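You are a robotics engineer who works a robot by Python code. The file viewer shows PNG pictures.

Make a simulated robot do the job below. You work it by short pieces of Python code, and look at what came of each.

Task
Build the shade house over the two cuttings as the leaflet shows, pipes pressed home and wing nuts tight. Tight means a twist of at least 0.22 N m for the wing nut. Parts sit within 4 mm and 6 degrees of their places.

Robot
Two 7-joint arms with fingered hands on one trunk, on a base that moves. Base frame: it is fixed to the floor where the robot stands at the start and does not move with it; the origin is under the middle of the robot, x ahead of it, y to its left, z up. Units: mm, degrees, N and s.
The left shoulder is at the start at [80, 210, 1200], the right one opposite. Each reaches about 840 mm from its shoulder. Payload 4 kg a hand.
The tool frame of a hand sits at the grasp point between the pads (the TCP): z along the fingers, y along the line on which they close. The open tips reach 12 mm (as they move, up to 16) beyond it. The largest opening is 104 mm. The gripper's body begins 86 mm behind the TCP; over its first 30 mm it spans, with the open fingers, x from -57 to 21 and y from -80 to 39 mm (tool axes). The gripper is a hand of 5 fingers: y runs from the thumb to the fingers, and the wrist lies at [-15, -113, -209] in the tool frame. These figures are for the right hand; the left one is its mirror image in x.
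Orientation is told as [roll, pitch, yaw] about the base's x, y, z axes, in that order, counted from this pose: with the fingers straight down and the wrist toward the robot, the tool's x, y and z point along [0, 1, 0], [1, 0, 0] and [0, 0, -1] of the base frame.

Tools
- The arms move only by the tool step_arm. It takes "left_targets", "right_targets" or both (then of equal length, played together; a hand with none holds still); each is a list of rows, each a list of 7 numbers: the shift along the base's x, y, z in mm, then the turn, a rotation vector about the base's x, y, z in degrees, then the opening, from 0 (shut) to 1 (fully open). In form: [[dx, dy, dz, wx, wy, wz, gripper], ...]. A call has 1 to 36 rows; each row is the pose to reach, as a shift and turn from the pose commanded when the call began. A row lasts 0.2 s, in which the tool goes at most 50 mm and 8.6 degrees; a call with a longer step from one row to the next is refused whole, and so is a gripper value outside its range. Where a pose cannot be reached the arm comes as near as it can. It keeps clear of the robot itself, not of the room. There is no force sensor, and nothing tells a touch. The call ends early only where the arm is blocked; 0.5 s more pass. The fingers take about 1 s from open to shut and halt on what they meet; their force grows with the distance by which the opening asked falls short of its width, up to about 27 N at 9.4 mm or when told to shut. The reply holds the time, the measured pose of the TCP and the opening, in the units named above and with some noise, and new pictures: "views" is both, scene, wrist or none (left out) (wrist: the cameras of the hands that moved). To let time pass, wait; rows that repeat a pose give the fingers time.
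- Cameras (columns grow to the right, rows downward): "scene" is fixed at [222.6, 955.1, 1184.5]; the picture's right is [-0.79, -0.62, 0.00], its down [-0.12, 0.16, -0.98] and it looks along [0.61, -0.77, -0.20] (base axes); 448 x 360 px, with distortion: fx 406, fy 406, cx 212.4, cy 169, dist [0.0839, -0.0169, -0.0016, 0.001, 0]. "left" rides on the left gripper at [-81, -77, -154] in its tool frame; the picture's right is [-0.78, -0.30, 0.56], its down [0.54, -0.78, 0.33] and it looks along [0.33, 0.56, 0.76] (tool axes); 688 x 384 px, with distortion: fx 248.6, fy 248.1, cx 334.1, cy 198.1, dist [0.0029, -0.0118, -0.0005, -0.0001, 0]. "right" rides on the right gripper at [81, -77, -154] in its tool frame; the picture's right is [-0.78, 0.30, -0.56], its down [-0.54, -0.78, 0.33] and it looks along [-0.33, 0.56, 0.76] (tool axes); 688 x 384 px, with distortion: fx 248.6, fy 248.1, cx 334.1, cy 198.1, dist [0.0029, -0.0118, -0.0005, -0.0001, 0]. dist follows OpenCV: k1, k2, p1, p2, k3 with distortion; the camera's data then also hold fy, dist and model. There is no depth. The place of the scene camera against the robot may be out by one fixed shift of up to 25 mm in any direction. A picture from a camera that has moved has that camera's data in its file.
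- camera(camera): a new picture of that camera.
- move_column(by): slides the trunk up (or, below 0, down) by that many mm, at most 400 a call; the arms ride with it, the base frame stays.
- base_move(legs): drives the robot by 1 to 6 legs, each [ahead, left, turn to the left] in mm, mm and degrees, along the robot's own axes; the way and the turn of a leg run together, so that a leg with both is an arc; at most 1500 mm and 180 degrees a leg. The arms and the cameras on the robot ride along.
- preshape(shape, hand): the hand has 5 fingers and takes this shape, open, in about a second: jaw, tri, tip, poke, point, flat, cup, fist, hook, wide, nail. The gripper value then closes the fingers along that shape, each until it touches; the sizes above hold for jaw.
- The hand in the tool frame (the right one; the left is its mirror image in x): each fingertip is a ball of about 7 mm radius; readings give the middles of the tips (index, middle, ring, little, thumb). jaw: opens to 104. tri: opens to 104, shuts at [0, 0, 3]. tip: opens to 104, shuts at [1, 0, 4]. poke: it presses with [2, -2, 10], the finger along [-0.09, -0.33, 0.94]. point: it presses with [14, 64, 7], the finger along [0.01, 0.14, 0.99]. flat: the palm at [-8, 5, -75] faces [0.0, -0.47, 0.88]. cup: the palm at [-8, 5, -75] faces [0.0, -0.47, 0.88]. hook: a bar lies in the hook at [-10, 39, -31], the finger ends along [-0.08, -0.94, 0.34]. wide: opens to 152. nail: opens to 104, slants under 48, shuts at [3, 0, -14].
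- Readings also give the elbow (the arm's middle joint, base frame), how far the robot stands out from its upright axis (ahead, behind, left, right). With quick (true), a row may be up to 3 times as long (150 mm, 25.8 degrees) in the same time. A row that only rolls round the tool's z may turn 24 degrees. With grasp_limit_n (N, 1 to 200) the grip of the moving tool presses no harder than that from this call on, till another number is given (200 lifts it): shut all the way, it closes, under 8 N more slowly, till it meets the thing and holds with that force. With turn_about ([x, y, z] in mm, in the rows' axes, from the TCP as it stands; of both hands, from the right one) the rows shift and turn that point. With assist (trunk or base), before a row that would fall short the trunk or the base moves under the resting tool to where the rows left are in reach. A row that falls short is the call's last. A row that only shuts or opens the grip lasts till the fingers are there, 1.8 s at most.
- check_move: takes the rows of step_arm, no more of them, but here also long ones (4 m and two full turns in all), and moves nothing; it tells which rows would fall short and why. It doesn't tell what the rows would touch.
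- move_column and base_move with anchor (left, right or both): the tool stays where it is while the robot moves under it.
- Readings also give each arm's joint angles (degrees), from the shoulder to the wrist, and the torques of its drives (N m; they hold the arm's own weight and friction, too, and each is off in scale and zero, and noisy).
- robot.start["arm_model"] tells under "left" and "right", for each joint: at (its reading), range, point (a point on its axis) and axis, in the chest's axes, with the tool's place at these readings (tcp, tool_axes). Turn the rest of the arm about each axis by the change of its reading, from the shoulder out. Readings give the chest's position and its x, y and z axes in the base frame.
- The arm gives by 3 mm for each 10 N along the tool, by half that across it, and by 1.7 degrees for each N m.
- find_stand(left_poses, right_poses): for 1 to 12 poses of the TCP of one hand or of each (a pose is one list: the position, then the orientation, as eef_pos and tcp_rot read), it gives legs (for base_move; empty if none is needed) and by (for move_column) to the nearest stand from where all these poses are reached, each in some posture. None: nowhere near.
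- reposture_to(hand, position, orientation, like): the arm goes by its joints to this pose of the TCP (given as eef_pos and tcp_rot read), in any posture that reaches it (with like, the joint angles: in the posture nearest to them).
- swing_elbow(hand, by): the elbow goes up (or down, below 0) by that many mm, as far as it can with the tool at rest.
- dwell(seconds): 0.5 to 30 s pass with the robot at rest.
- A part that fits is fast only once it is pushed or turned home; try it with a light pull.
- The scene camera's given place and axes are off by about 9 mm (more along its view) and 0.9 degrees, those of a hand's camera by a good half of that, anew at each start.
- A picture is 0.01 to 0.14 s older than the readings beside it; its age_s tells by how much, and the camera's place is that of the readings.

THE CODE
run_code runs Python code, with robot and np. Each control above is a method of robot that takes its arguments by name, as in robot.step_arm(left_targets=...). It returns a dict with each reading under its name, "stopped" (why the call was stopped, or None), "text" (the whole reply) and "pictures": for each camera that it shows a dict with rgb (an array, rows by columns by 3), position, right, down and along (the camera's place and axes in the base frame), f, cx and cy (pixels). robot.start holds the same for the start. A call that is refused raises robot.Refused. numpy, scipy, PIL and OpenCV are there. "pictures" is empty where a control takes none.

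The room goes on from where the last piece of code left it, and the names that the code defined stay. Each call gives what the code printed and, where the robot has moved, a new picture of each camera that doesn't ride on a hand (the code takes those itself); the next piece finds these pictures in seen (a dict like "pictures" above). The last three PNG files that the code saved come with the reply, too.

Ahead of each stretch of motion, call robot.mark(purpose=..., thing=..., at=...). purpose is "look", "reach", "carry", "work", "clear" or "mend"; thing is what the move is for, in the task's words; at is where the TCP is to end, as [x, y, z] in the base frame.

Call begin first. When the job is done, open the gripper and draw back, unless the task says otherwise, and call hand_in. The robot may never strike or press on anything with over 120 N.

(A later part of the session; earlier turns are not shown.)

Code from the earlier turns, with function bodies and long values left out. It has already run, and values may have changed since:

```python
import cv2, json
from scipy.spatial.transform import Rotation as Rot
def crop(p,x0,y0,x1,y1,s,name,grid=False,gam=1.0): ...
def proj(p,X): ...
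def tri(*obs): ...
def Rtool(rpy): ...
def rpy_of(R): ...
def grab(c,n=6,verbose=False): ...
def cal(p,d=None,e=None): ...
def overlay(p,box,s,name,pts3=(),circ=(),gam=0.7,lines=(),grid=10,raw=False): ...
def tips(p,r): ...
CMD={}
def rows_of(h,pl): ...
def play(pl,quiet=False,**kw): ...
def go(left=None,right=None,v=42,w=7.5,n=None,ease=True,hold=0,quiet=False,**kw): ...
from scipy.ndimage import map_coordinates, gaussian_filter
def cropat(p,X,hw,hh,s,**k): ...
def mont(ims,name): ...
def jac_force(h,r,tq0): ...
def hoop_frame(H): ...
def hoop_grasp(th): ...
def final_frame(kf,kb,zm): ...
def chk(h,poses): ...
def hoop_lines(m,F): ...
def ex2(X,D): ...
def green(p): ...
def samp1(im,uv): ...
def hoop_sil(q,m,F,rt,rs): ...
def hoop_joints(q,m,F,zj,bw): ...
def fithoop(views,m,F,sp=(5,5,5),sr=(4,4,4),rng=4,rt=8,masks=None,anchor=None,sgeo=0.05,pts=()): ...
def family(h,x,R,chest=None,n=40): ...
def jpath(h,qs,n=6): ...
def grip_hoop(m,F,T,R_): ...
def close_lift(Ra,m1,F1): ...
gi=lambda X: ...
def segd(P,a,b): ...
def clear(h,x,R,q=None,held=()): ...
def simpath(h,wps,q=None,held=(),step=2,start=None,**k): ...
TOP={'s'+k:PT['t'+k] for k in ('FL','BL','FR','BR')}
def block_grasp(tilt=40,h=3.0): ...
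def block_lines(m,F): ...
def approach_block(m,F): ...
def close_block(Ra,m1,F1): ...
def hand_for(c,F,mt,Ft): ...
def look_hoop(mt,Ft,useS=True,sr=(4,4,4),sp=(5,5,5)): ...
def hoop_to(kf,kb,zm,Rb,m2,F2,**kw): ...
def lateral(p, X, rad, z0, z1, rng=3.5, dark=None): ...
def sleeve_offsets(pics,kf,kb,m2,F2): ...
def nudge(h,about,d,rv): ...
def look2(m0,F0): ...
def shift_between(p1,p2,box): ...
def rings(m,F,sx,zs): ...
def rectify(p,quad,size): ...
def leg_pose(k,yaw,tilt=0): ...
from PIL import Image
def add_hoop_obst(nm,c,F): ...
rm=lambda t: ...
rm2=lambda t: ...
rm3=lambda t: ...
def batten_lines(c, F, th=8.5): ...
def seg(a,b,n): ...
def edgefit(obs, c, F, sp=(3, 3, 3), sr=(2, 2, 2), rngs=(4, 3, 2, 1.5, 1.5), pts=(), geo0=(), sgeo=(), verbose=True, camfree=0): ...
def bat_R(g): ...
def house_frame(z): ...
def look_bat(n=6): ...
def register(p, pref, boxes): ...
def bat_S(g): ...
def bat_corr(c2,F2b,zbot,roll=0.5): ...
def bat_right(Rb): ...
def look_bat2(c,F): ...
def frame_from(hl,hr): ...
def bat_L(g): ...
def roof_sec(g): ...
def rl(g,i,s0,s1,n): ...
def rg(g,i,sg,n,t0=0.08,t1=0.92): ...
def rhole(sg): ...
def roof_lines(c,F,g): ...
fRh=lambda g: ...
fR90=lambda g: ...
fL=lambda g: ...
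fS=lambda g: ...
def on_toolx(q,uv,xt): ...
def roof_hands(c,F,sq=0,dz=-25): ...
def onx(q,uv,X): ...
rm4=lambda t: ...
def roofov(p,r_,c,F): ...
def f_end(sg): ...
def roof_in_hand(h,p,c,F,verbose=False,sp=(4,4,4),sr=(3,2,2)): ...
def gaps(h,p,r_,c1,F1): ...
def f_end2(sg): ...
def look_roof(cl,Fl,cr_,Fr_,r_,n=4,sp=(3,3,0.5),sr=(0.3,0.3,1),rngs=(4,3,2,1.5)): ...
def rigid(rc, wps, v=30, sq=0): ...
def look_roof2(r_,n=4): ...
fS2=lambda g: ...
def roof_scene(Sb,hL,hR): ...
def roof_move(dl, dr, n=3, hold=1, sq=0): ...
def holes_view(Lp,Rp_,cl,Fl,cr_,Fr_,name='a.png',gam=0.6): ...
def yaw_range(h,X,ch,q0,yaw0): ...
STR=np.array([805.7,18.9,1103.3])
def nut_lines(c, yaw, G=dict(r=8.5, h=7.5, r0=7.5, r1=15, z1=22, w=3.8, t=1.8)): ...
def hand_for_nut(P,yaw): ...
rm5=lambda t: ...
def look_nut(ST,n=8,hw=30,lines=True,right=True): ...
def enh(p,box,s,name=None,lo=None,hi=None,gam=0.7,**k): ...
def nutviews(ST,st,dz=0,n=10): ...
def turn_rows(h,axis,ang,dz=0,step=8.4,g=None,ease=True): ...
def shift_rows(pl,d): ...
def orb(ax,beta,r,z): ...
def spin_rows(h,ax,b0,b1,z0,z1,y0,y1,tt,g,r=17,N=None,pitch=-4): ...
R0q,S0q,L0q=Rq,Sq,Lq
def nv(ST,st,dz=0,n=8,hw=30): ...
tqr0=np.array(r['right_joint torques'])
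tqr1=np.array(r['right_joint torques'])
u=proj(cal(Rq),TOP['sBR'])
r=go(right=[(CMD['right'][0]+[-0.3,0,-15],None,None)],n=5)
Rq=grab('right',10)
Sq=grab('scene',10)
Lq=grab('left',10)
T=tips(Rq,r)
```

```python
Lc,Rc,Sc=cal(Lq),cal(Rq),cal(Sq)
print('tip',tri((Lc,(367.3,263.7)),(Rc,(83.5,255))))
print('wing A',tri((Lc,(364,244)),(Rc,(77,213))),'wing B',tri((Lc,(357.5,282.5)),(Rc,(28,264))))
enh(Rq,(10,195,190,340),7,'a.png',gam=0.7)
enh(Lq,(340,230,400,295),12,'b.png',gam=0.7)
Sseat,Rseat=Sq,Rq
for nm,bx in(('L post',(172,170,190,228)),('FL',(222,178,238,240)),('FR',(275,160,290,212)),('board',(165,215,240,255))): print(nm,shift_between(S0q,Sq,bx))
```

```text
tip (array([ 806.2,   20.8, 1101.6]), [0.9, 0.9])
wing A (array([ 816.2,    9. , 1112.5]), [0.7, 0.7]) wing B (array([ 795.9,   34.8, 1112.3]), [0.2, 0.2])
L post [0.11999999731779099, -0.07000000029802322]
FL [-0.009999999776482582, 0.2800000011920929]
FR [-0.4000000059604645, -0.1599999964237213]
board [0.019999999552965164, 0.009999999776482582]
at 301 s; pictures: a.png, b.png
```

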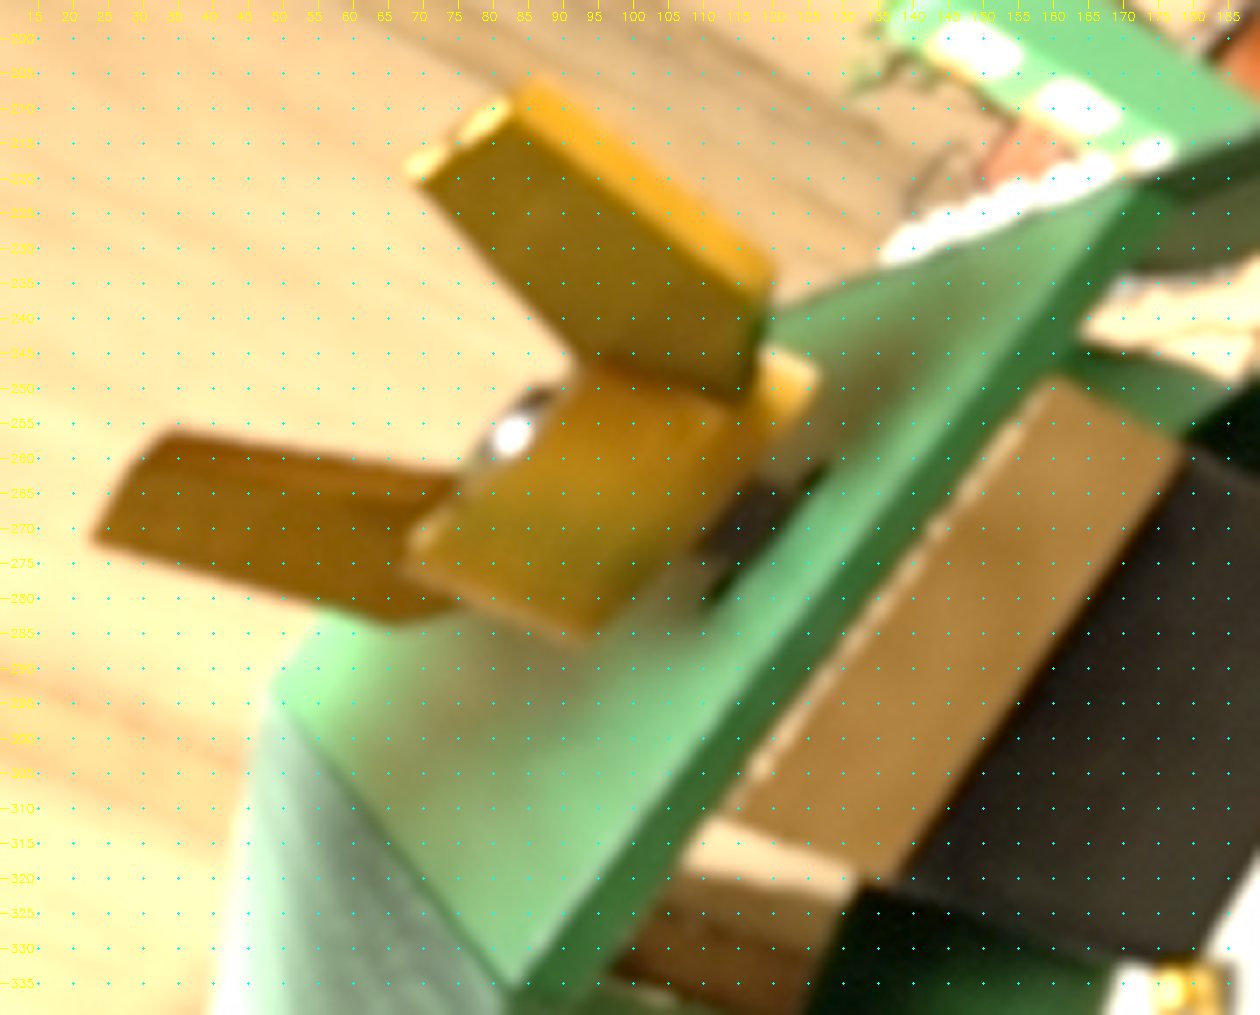

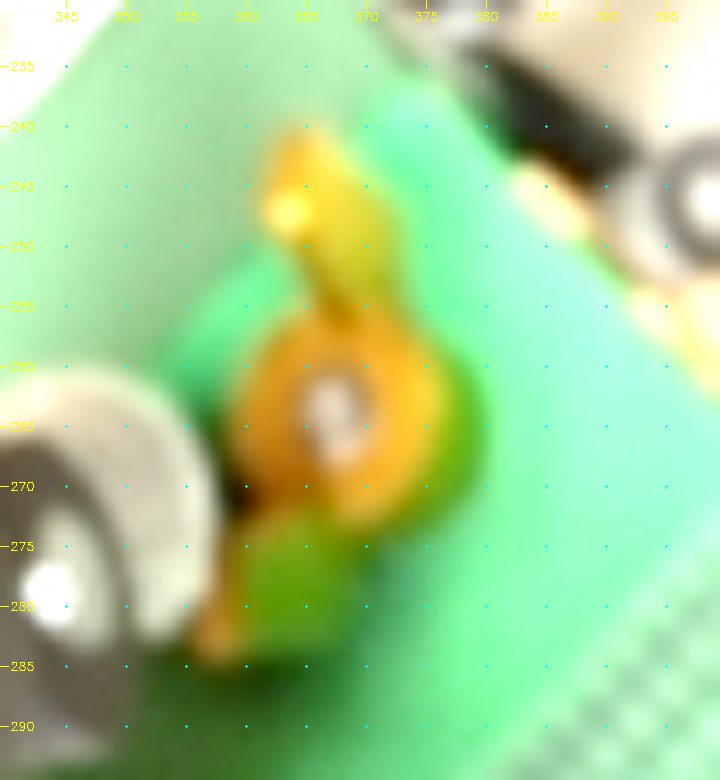

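```python
FT=np.array([0.15,-0.7,4.05])
def fork_pose(ax,z,yaw,pitch=-3):
    R=Rtool([0,pitch,yaw]);return np.array([ax[0],ax[1],z])-R@FT,R
AXR=np.array([804.3,19.0])
P1,R1=fork_pose(AXR,1128,-4);P2,R2=fork_pose(AXR,1106,-4)
robot.mark(purpose='reach',thing='wing nut on the right stud',at=[float(v) for v in P2])
r=go(left=[(P1,R1,0.175),(P2,R2,0.175)],n=6,grasp_limit_n=27);print(r['left_fingertips'])
def nv(ST,n=8,hw=36,box=(10,185,190,335),name='b.png'):
    Lq=grab('left',n);Rq=grab('right',n);Sq=grab('scene',n);u=proj(cal(Sq),ST);w=proj(cal(Lq),ST)
    mont([enh(Lq,(w[0]-hw,w[1]-hw,w[0]+hw,w[1]+hw),9,None),enh(Sq,(u[0]-13,u[1]-16,u[0]+13,u[1]+12),20,None,hi=150)],'a.png')
    if box: overlay(Rq,box,6,name,gam=0.55)
    return Lq,Rq,Sq
Lq,Rq,Sq=nv(STR);T=tips(Lq,r);print(T[0],T[4],(T[0]+T[4])/2)
def tqavg(h,n=12): return np.mean([robot.camera(camera=h).get(h+'_joint torques',[np.nan]*7) for i in range(n)],0)
print(robot.camera(camera='left').keys())
```

```text
t=302.5 left pos [ 806.4   21.5 1111. ] rot [-0.1 -3.  -4.1] open 16.2 err [1.62 2.68 0.92] q [ -12.   92. -119.   81.   52.  -66.  107.] tq [0.11, 13.33, 3.87, -0.32, -0.77, -0.18, 0.02]
[[-0.1, 16.8, 3.9], [8.8, -3.9, -46.3], [24.9, -7.0, -54.8], [36.2, -8.5, -61.3], [0.2, -16.6, 2.3]]
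[ 823.02   18.23 1107.4 ] [ 789.69   20.97 1107.3 ] [ 806.35   19.6  1107.35]
dict_keys(['stopped', 'text', 'taken', 'pictures'])
at 303 s; pictures: scene, a.png, b.png
```

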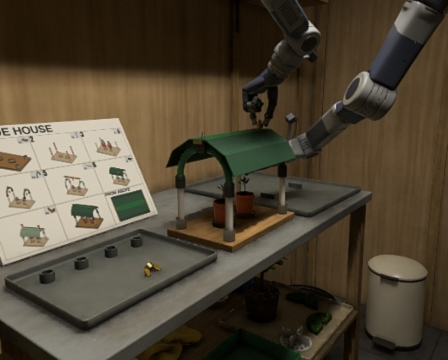

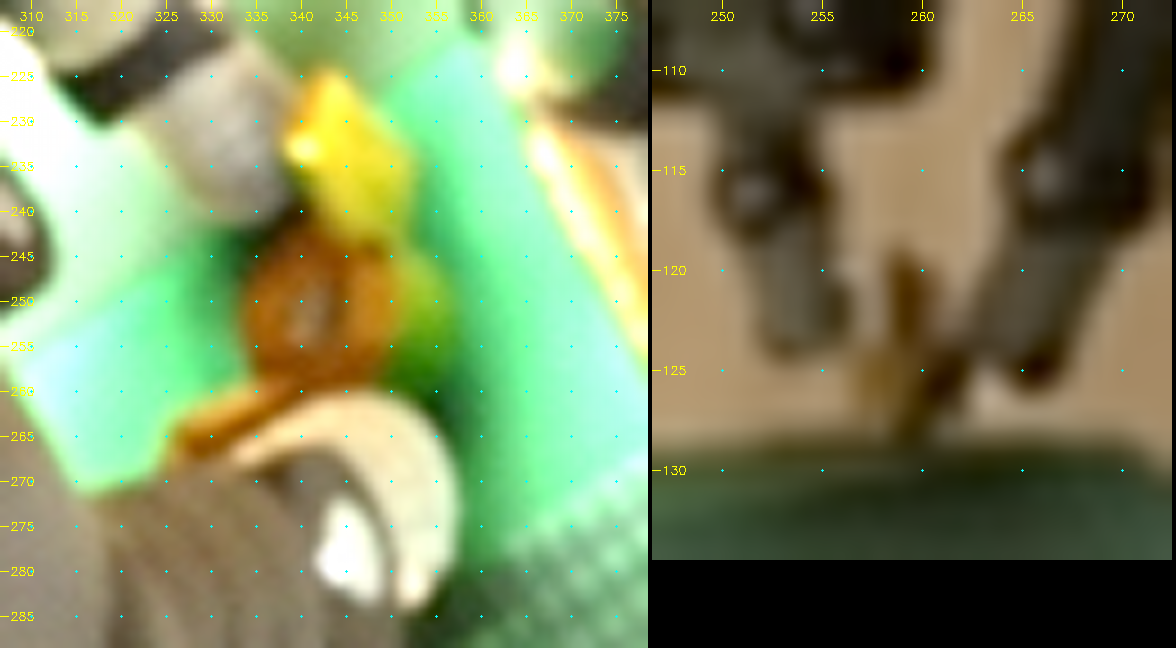

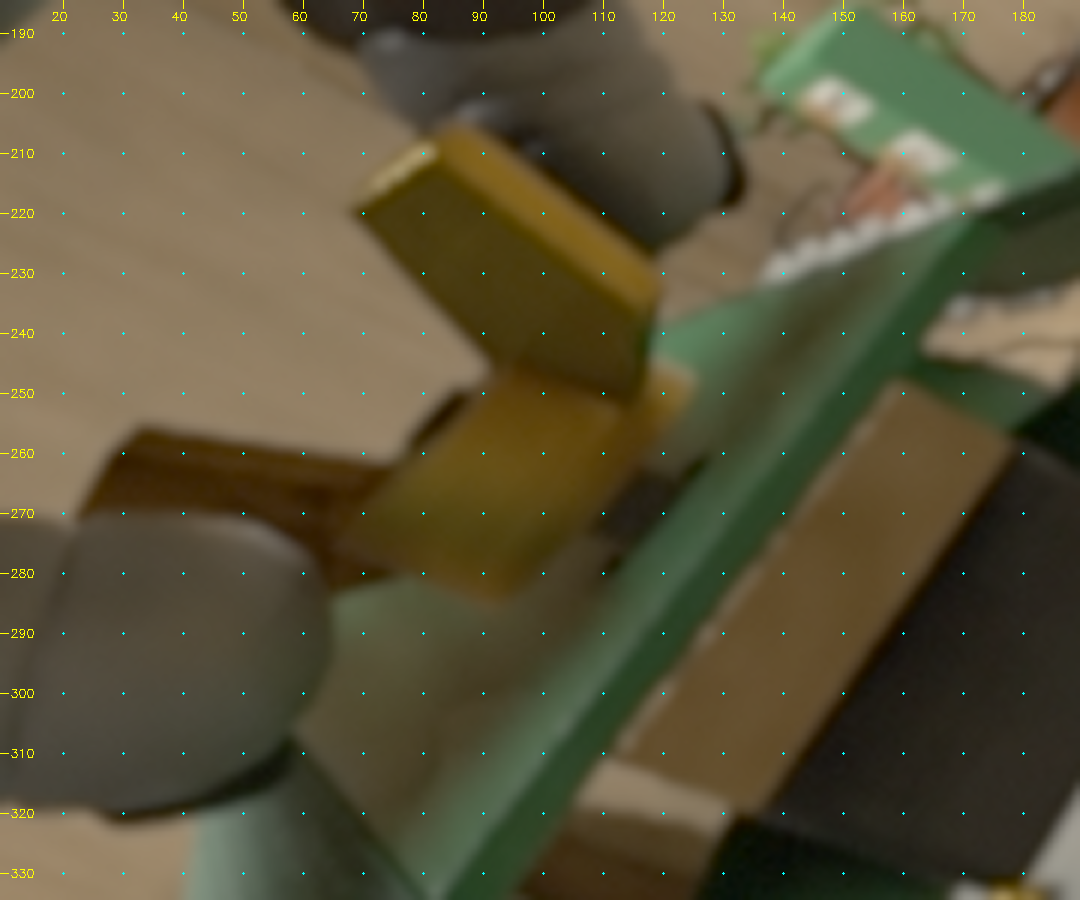

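```python
robot.mark(purpose='work',thing='wing nut on the right stud',at=[float(v) for v in CMD['left'][0]])
Rp=Rq;tq0=np.array(r['left_joint torques'])
r=play({'left':turn_rows('left',AXR,-40)});print(r['left_fingertips'],r['right_joint torques'])
Lq,Rq,Sq=nv(STR);T=tips(Lq,r);print(T[0],T[4],(T[0]+T[4])/2)
```

```text
t=304.0 left pos [ 806.2   21.3 1111.1] rot [  0.3  -2.9 -43.8] open 20.0 err [1.65 2.75 1.02] q [  -1.   97. -125.   85.   54.  -32.   73.] tq [-0.82, 12.83, 4.57, -1.19, -0.42, 0.46, 0.01]
[[-0.1, 16.8, 3.9], [8.8, -3.9, -46.3], [24.9, -7.0, -54.8], [36.2, -8.5, -61.3], [0.2, -16.6, 2.3]] [0.84, 7.39, -0.84, 3.14, -0.08, 0.11, -0.3]
[ 818.25   10.12 1107.64] [ 794.36   33.52 1107.59] [ 806.31   21.82 1107.62]
at 304 s; pictures: scene, a.png, b.png
```

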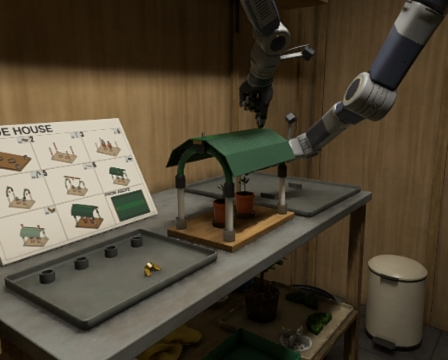

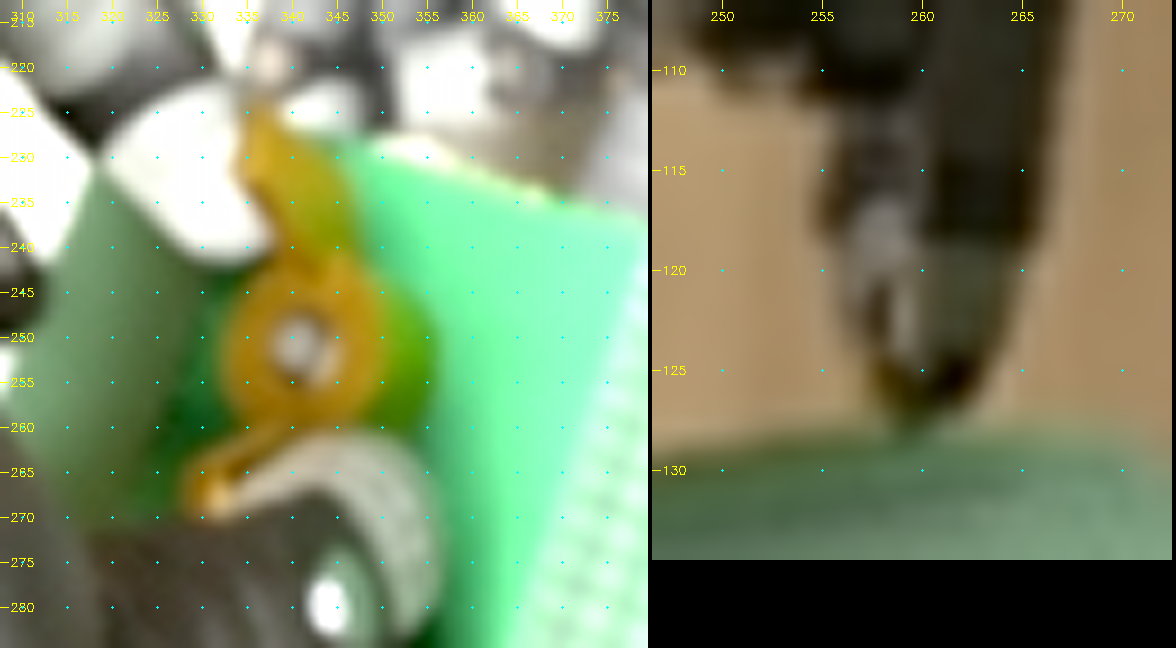

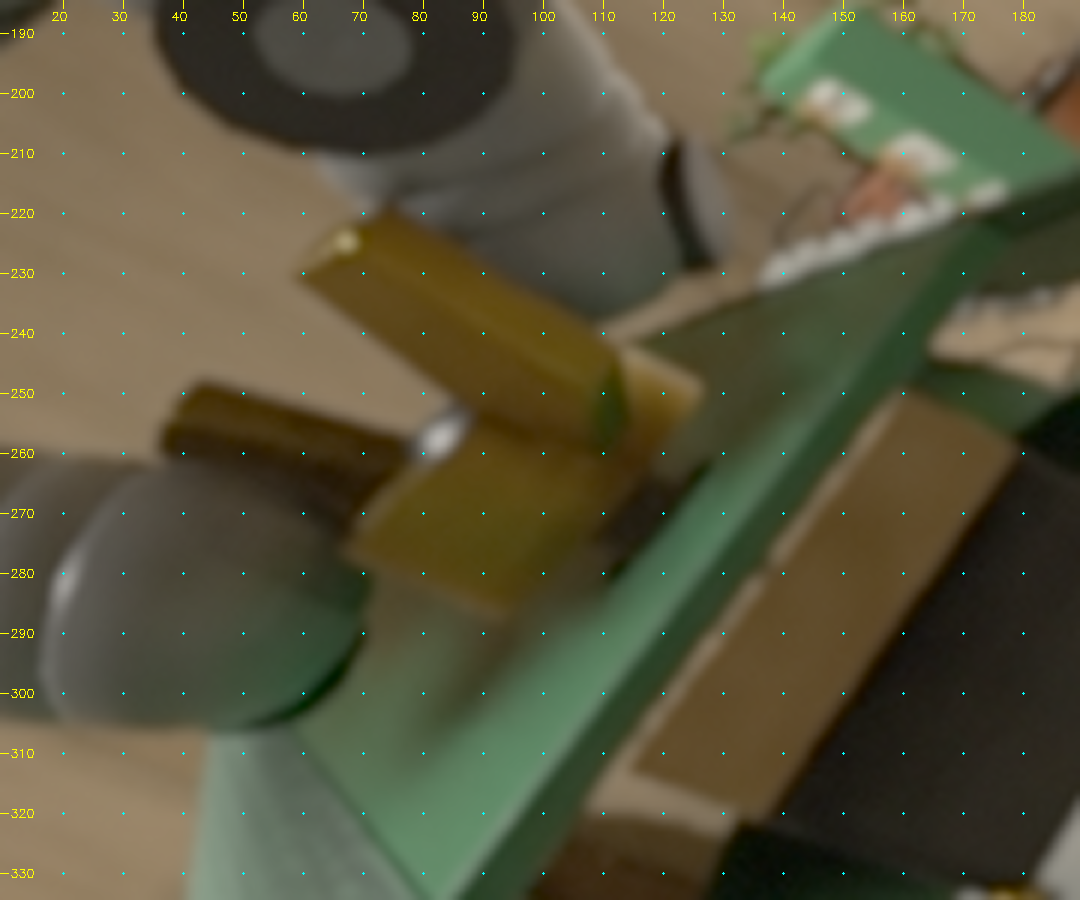

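```python
r=play({'left':turn_rows('left',AXR,-76,dz=-0.3)});print(r['left_fingertips'],r['right_joint torques'])
Lq,Rq,Sq=nv(STR);T=tips(Lq,r);print(T[0],T[4],(T[0]+T[4])/2)
print('batten',shift_between(Rseat,Rq,(120,280,180,330)))
```

```text
t=306.6 left pos [ 805.4   20.4 1110.3] rot [   0.1   -3.3 -119.9] open 19.7 err [1.47 1.75 0.52] q [ -3.  77. -92.  45. 123. -69. -83.] tq [0.21, 15.29, 3.9, 1.46, 0.8, 0.03, 0.06]
[[0.9, 14.0, 3.1], [7.4, -2.6, -52.0], [25.0, -7.2, -60.3], [35.1, -8.5, -64.5], [-1.2, -15.0, 2.5]] [0.29, 7.93, -0.74, 3.98, 0.27, -0.08, -0.21]
[ 798.97    8.48 1106.43] [ 811.64   34.64 1105.49] [ 805.31   21.56 1105.96]
batten [-0.18000000715255737, 0.7400000095367432]
at 307 s; pictures: scene, a.png, b.png
```

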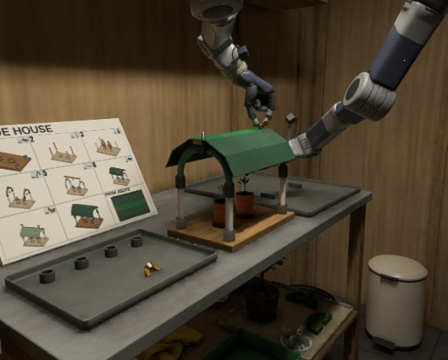

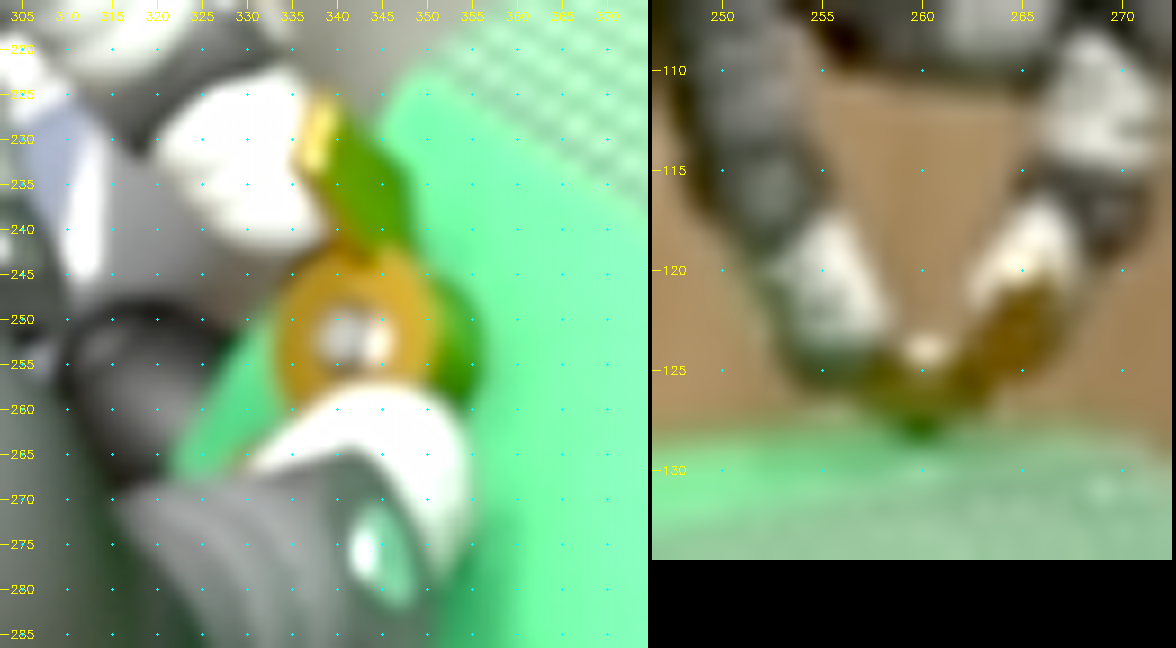

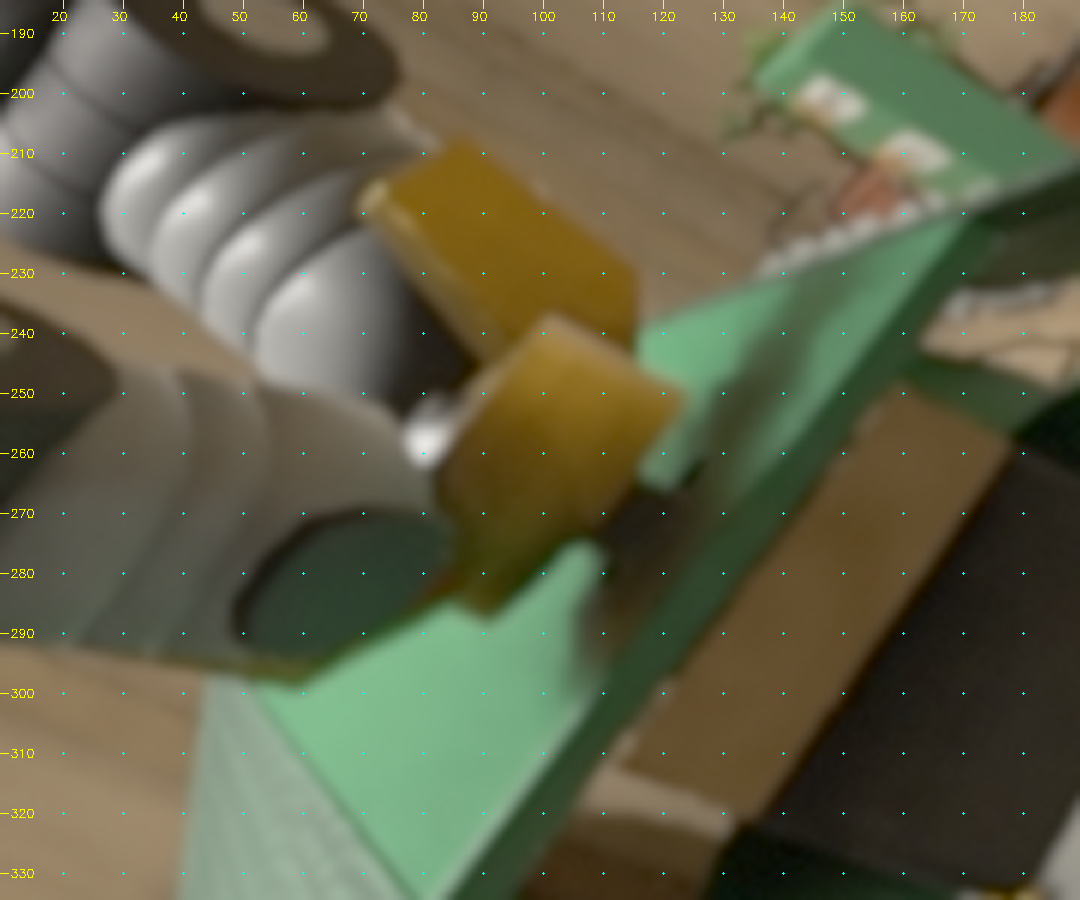

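```python
def rectv(p,X,hw=24,z0=-28,z1=16,s=16):
    # picture resampled on the upright plane through X that faces the camera
    q=cal(p);d=np.array(X)-q['position'];n=np.array([d[1],-d[0],0]);n/=np.linalg.norm(n)
    a=np.arange(-hw,hw,1/s);z=np.arange(z1,z0,-1/s);A_,Z=np.meshgrid(a,z);P=np.array(X)+A_[...,None]*n+Z[...,None]*[0,0,1.]
    uv=proj(q,P.reshape(-1,3)).reshape(*A_.shape,2).astype(np.float32)
    im=cv2.remap(p['avg'].astype(np.float32),uv[...,0],uv[...,1],cv2.INTER_CUBIC);im=np.clip(255*(np.clip(im,0,255)/255)**0.55*1.15,0,255).astype(np.uint8).copy()
    for zz in range(z0+2-(z0%2),z1,2):
        Y=int((z1-zz)*s);cv2.line(im,(0,Y),(12,Y),(255,255,0),1);cv2.putText(im,str(zz),(14,Y+4),0,0.4,(255,255,0),1)
        for aa in range(-hw+4,hw,4): cv2.circle(im,(int((aa+hw)*s),Y),1,(0,255,255),-1)
    return im
XS=np.array([806.2,20.8,1101.6])
def fixcam(p,ref):
    q=dict(p)
    for k in('position','right','down','along'): q[k]=ref[k]
    return q
mont([rectv(Rseat,XS,hw=22),rectv(fixcam(Rq,Rseat),XS,hw=22)],'a.png')
```

```text
at 307 s; pictures: a.png
```

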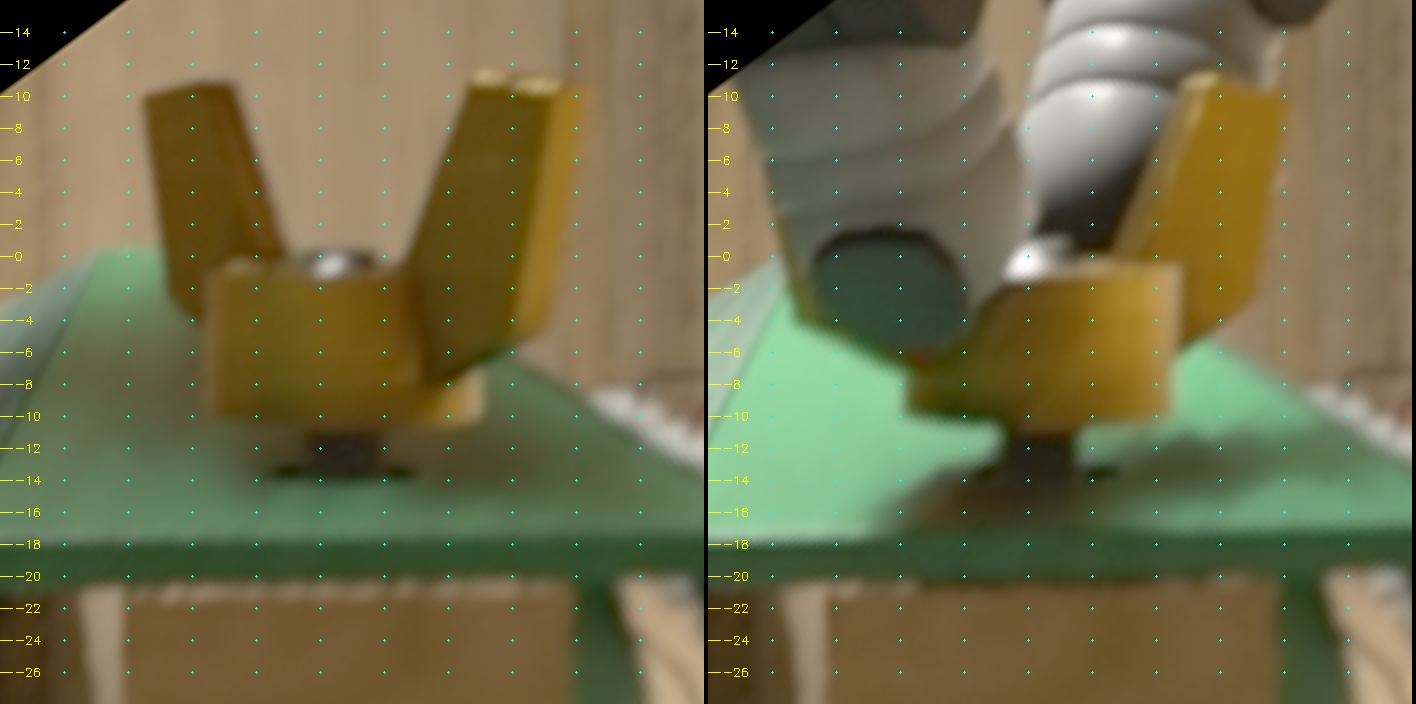

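```python
GF=0.175;GO=0.46
def roll_rows(h,yaws,gs,P=None):
    P=CMD[h][0] if P is None else P
    return [(np.array(P,float),Rtool([0,0,y]),float(g)) for y,g in zip(yaws,gs)]
def eased(a,b,step):
    N=int(np.ceil(abs(b-a)/step+0.9));w=np.ones(N);w[0]=0.6;w[-1]=0.5;return a+(b-a)*np.cumsum(w)/w.sum()
def back_rows(h,y0,P,over=195,step=20):
    # first row carries any small shift; then pure rolls
    ys=np.r_[y0+6,eased(y0+6,y0+over,step)];ph=ys-y0;gs=np.interp(ph,[0,45,over-32,over],[GF+0.03,GO,GO,GF])
    return roll_rows(h,np.r_[ys,ys[-1]],np.r_[gs,GF],P)
Pf=np.array([804.2,18.9,1109.3])
pl=back_rows('left',-120,Pf);print(len(pl),[round(rpy_of(R)[2]) for x,R,g in pl],[round(g,2) for x,R,g in pl])
print(robot.check_move(left_targets=rows_of('left',pl))['text'])
Rp=Rq
robot.mark(purpose='work',thing='wing nut on the right stud',at=[float(v) for v in Pf])
r=play({'left':pl});print(r['left_fingertips'])
Lq,Rq,Sq=nv(STR,box=None);T=tips(Lq,r);print(T[0],T[4],(T[0]+T[4])/2)
mont([rectv(Rseat,XS,hw=22),rectv(fixcam(Rq,Rseat),XS,hw=22)],'b.png')
```

```text
13 [-114, -103, -84, -65, -47, -28, -9, 10, 28, 47, 66, 75, 75] [0.24, 0.3, 0.41, 0.46, 0.46, 0.46, 0.46, 0.46, 0.46, 0.42, 0.26, 0.17, 0.17]
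left hand would fall short: row 11, 12, 13 (row 11: joint 4 at its end (1 is at the shoulder); short by 2.0 mm and 142.0 degrees; another posture of the arm reaches the last pose; with assist the robot looks for a place from which the rows are in reach)
left fingertips at the last pose, as now bent (base frame): [[809.0, 34.0, 1106.0], [797.0, 19.0, 1163.0], [780.0, 20.0, 1170.0], [769.0, 22.0, 1176.0], [803.0, 6.0, 1108.0]]
t=310.1 left pos [ 805.    20.6 1110.3] rot [ 0.3  0.  74.9] open 23.3 err [0.8 1.7 1. ] q [ -38.   82. -110.   26.   81. -103.  140.] tq [0.17, 15.96, 0.73, -1.17, -0.64, -0.52, 0.04]
[[-0.8, 15.6, 3.5], [8.8, -4.3, -47.0], [25.2, -8.2, -56.6], [35.9, -8.7, -61.9], [0.2, -15.4, 1.9]]
[ 810.     34.49 1104.76] [ 801.03    4.8  1106.44] [ 805.52   19.65 1105.6 ]
at 310 s; pictures: scene, a.png, b.png
```

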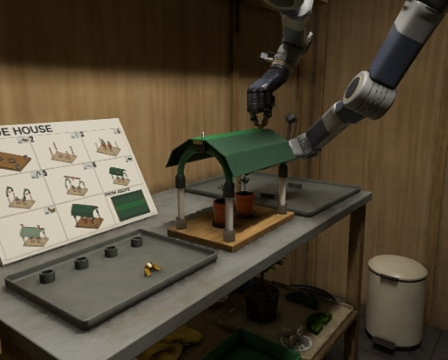

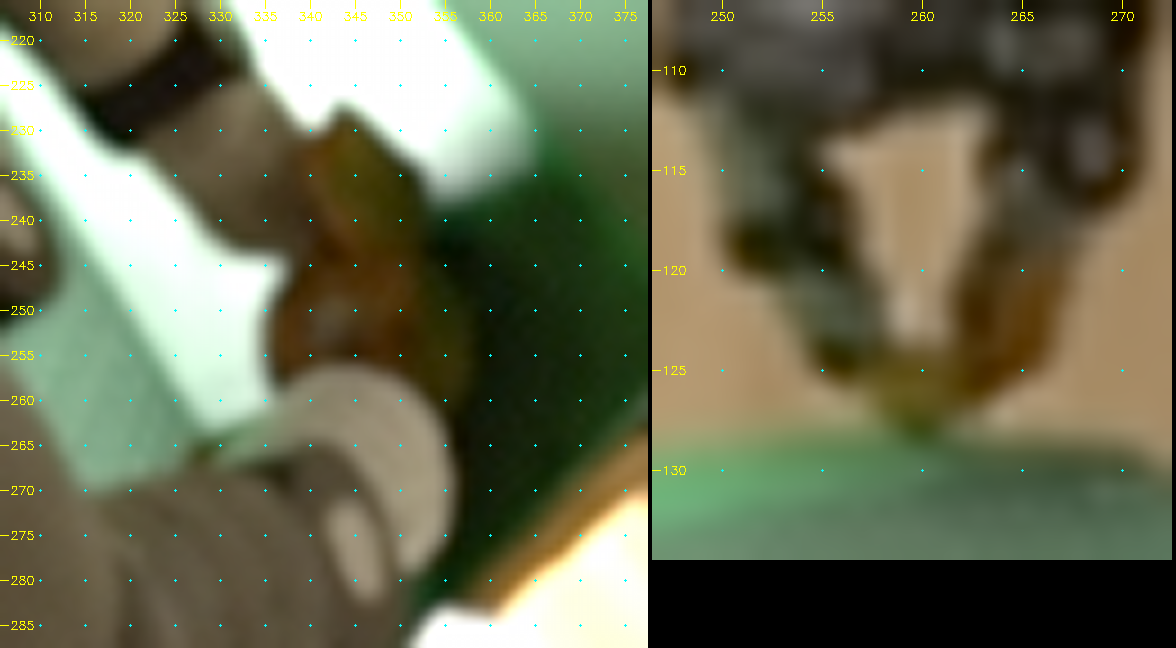

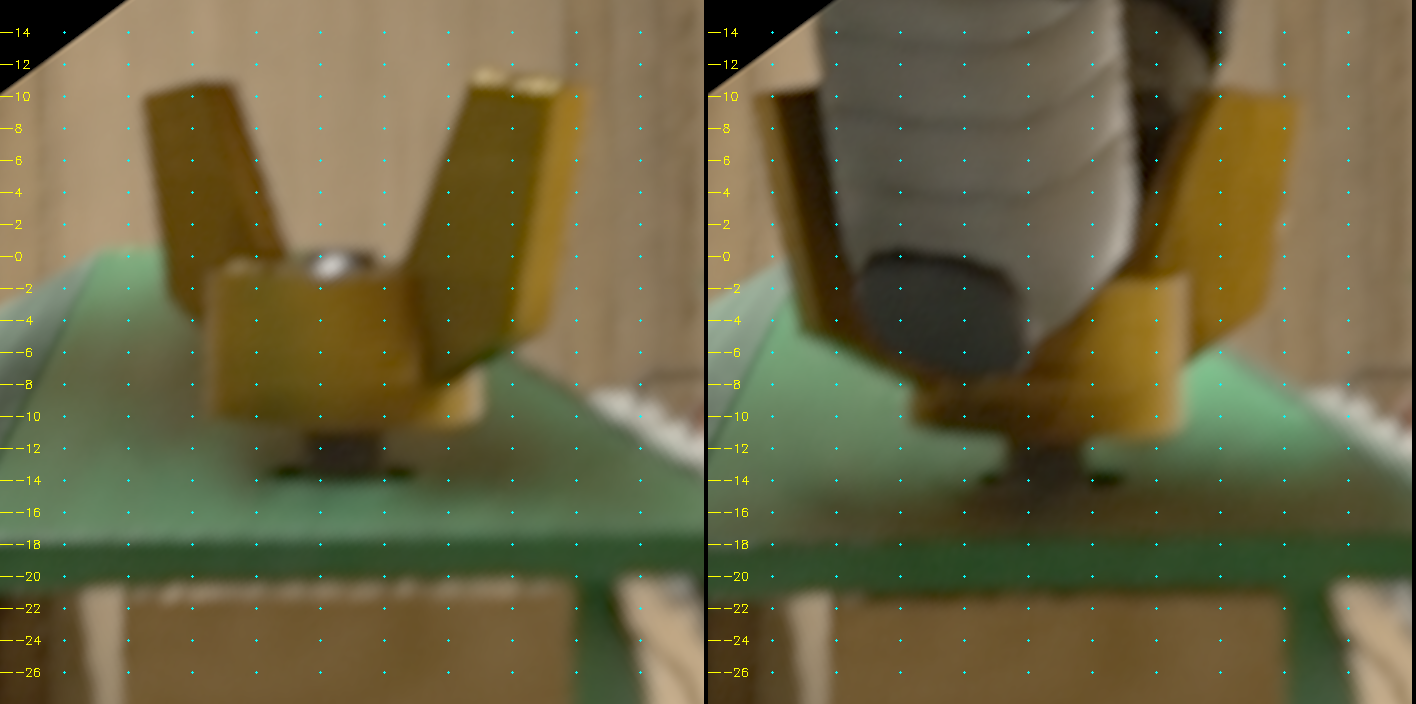

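```python
ys=eased(75,-120,11);pl=roll_rows('left',ys,[GF]*len(ys),Pf);print(len(pl))
c=robot.check_move(left_targets=rows_of('left',pl))['text'];print(c)
Rp=Rq
if 'every row' in c:
    r=play({'left':pl});print(r['left_fingertips'],r['right_joint torques'])
    Lq,Rq,Sq=nv(STR,box=None);T=tips(Lq,r);print(T[0],T[4],(T[0]+T[4])/2)
    mont([rectv(fixcam(Rp,Rseat),XS,hw=22),rectv(fixcam(Rq,Rseat),XS,hw=22)],'b.png')
```

```text
19
left hand would fall short: row 18, 19 (row 18: joint 4 at its end (1 is at the shoulder); short by 2.0 mm and 154.0 degrees; another posture of the arm reaches the last pose; with assist the robot looks for a place from which the rows are in reach)
left fingertips at the last pose, as now bent (base frame): [[797.0, 8.0, 1107.0], [816.0, 20.0, 1157.0], [831.0, 15.0, 1166.0], [841.0, 10.0, 1172.0], [814.0, 34.0, 1108.0]]
at 310 s; pictures: scene
```

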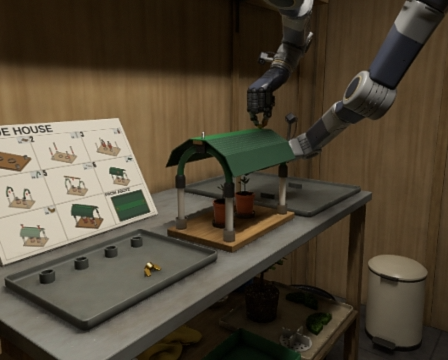

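```python
def rows_of(h,pl):
    x0,R0_,_=CMD[h];out=[];prev=np.zeros(3)
    for x,R,g in pl:
        v=np.degrees(Rot.from_matrix(R@R0_.T).as_rotvec());a=np.linalg.norm(v)
        if a>90:
            v2=v*(1-360/a)
            if np.linalg.norm(v2-prev)<np.linalg.norm(v-prev): v=v2
        prev=v;out.append(list(map(float,np.concatenate([x-x0,v,[np.clip(g,0,1)]]))))
    return out
c=robot.check_move(left_targets=rows_of('left',pl))['text'];print(c)
if 'every row' in c:
    r=play({'left':pl});print(r['left_fingertips'],r['right_joint torques'])
    Lq,Rq,Sq=nv(STR,box=None);T=tips(Lq,r);print(T[0],T[4],(T[0]+T[4])/2)
    mont([rectv(fixcam(Rp,Rseat),XS,hw=22),rectv(fixcam(Rq,Rseat),XS,hw=22)],'b.png')
```

```text
every row is in reach
left fingertips at the last pose, as now bent (base frame): [[797.0, 8.0, 1107.0], [816.0, 20.0, 1157.0], [831.0, 15.0, 1166.0], [841.0, 10.0, 1172.0], [814.0, 34.0, 1108.0]]
t=314.5 left pos [ 805.6   20.1 1110.2] rot [  -0.1   -0.3 -119.9] open 15.0 err [1.4 1.2 0.9] q [ -4.  78. -93.  45. 121. -69. -81.] tq [-0.17, 14.75, 3.47, 1.02, 0.53, 0.02, 0.06]
[[0.2, 13.7, 3.3], [8.4, -4.0, -48.9], [25.4, -6.4, -58.2], [35.5, -6.6, -64.2], [0.3, -15.8, 2.4]] [1.0, 7.48, -0.53, 4.12, 0.15, 0.06, -0.13]
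[ 798.62    8.77 1106.66] [ 813.49   34.25 1107.43] [ 806.05   21.51 1107.05]
at 314 s; pictures: scene, a.png, b.png
```

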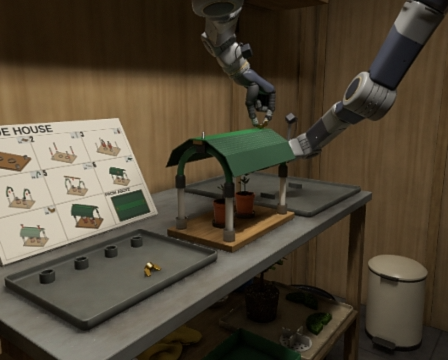

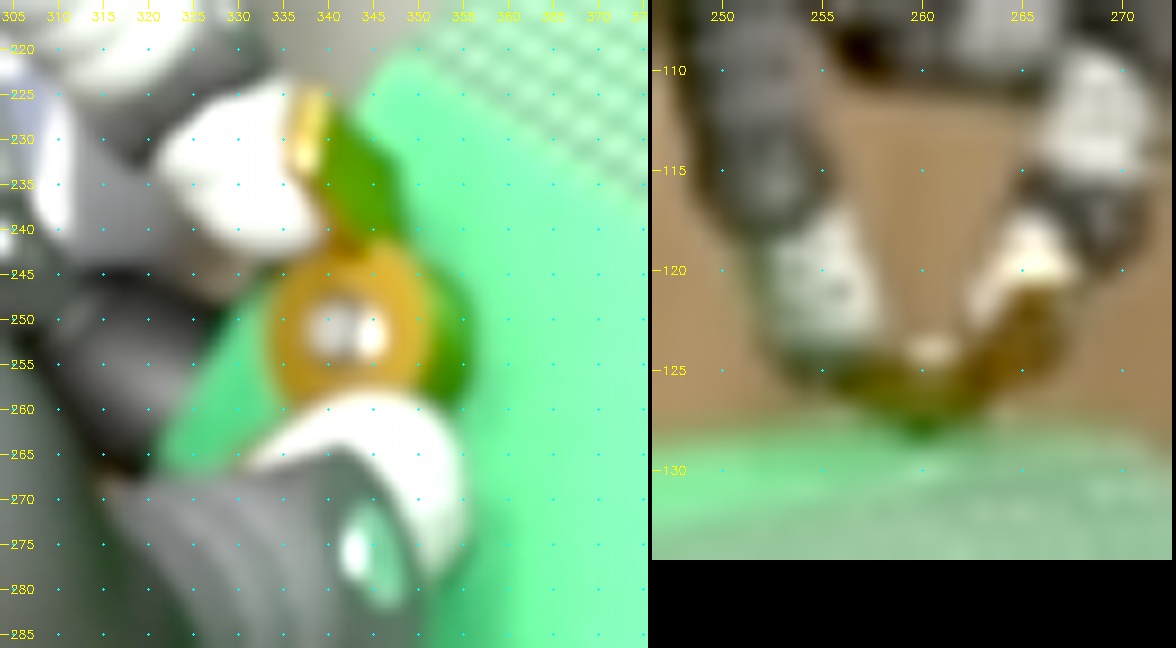

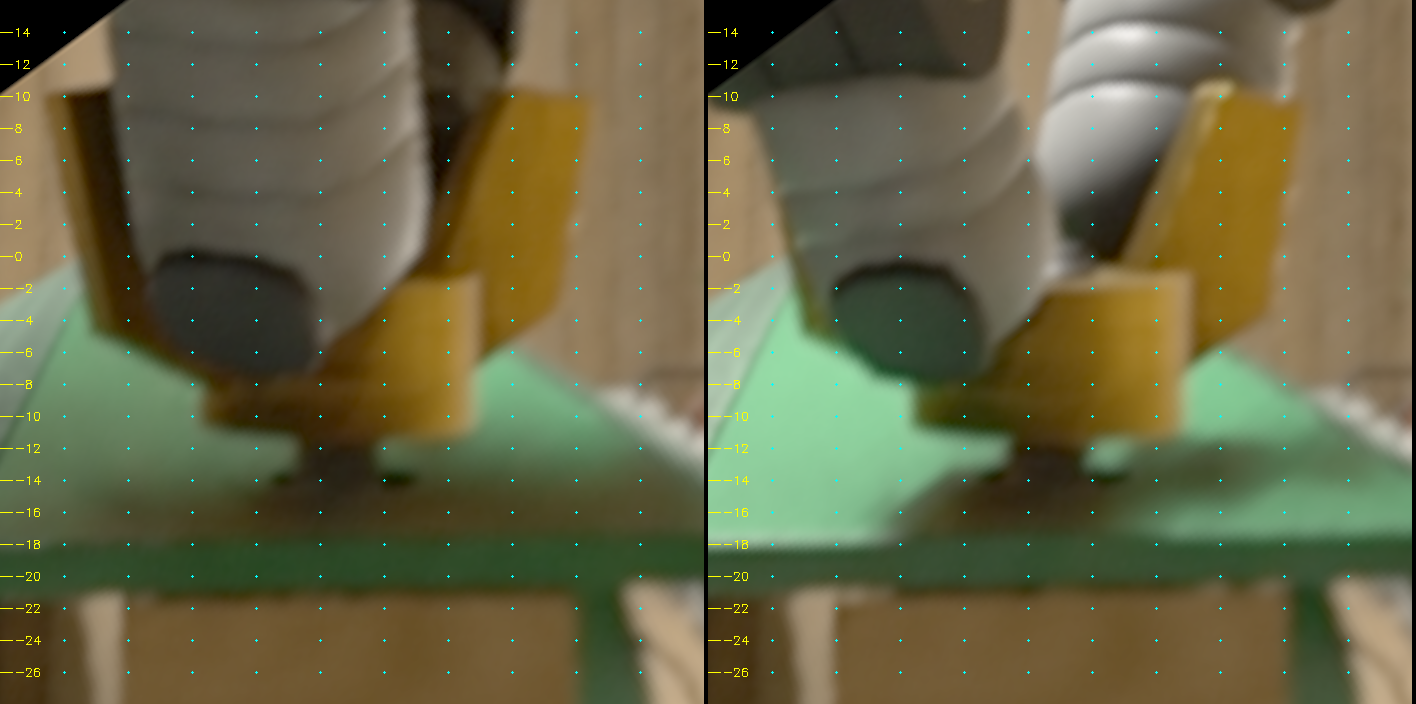

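```python
def rect_raw(p,X,a,z):
    q=cal(p);d=np.array(X)-q['position'];n=np.array([d[1],-d[0],0]);n/=np.linalg.norm(n)
    A_,Z=np.meshgrid(a,z);P=np.array(X)+A_[...,None]*n+Z[...,None]*[0,0,1.];uv=proj(q,P.reshape(-1,3)).reshape(*A_.shape,2).astype(np.float32)
    return cv2.remap(p['avg'].astype(np.float32),uv[...,0],uv[...,1],cv2.INTER_CUBIC)
def edge_z(p,X,a0,a1,z0,z1,sg):
    z=np.arange(z1,z0,-0.05);im=rect_raw(p,X,np.arange(a0,a1,0.25),z).mean(1);f=gaussian_filter(im[:,0]-im[:,1],5);g=np.gradient(f)*sg;i=g.argmax()
    m=(np.abs(np.arange(len(z))-i)<18)*np.clip(g-0.4*g[i],0,None);return float((z*m).sum()/m.sum())
def gapR(p):
    p=fixcam(p,Rseat);hb=edge_z(p,XS,3.5,6.5,-16.5,-8.5,-1);bt=edge_z(p,XS,-8,10,-24,-18,1);return round(hb,2),round(bt,2),round(hb-bt,2)
print(gapR(Rseat),gapR(Rp),gapR(Rq))
def stroke(h,P,y_end=-120,y_to=None,over=195,step=11):
    y_to=y_end if y_to is None else y_to
    pl=back_rows(h,y_end,P,over)[:-1];ys=eased(y_end+over,y_to,step);pl+=roll_rows(h,ys,[GF]*len(ys),P)
    c=robot.check_move(**{h+'_targets':rows_of(h,pl)})['text'];assert 'every row' in c,c
    r=play({h:pl});print(r[h+'_fingertips'][0],r[h+'_fingertips'][4]);return r
Rp=Rq
for i in range(2):
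    Pf=Pf-[0,0,0.35];r=stroke('left',Pf);Rq=grab('right',8);print('gap',gapR(Rq))
    if r['stopped'] or abs(r['left_joint torques'][6]-0.05)>0.15: break
Lq,Rq,Sq=nv(STR,box=None)
mont([rectv(fixcam(Rp,Rseat),XS,hw=22),rectv(fixcam(Rq,Rseat),XS,hw=22)],'b.png')
```

```text
(-10.73, -20.24, 9.51) (-11.34, -20.97, 9.62) (-11.31, -20.72, 9.41)
t=321.6 left pos [ 806.1   19.6 1109.8] rot [   0.    -0.5 -120.2] open 16.5 err [1.9  0.7  0.85] q [ -4.  77. -92.  45. 119. -70. -81.] tq [-0.69, 14.05, 3.78, 1.67, 0.86, -0.33, 0.07]
[0.9, 14.9, 4.3] [-0.9, -18.1, 3.6]
gap (-11.55, -20.32, 8.77)
t=328.5 left pos [ 807.4   20.8 1109.3] rot [   0.2   -0.4 -119.8] open 11.8 err [3.2 1.9 0.7] q [ -4.  77. -92.  45. 119. -69. -80.] tq [-0.68, 14.95, 3.66, 1.4, 0.73, -0.12, 0.09]
[-0.1, 13.3, 3.7] [-1.0, -14.2, 2.8]
gap (-12.05, -20.25, 8.2)
at 329 s; pictures: scene, a.png, b.png
```

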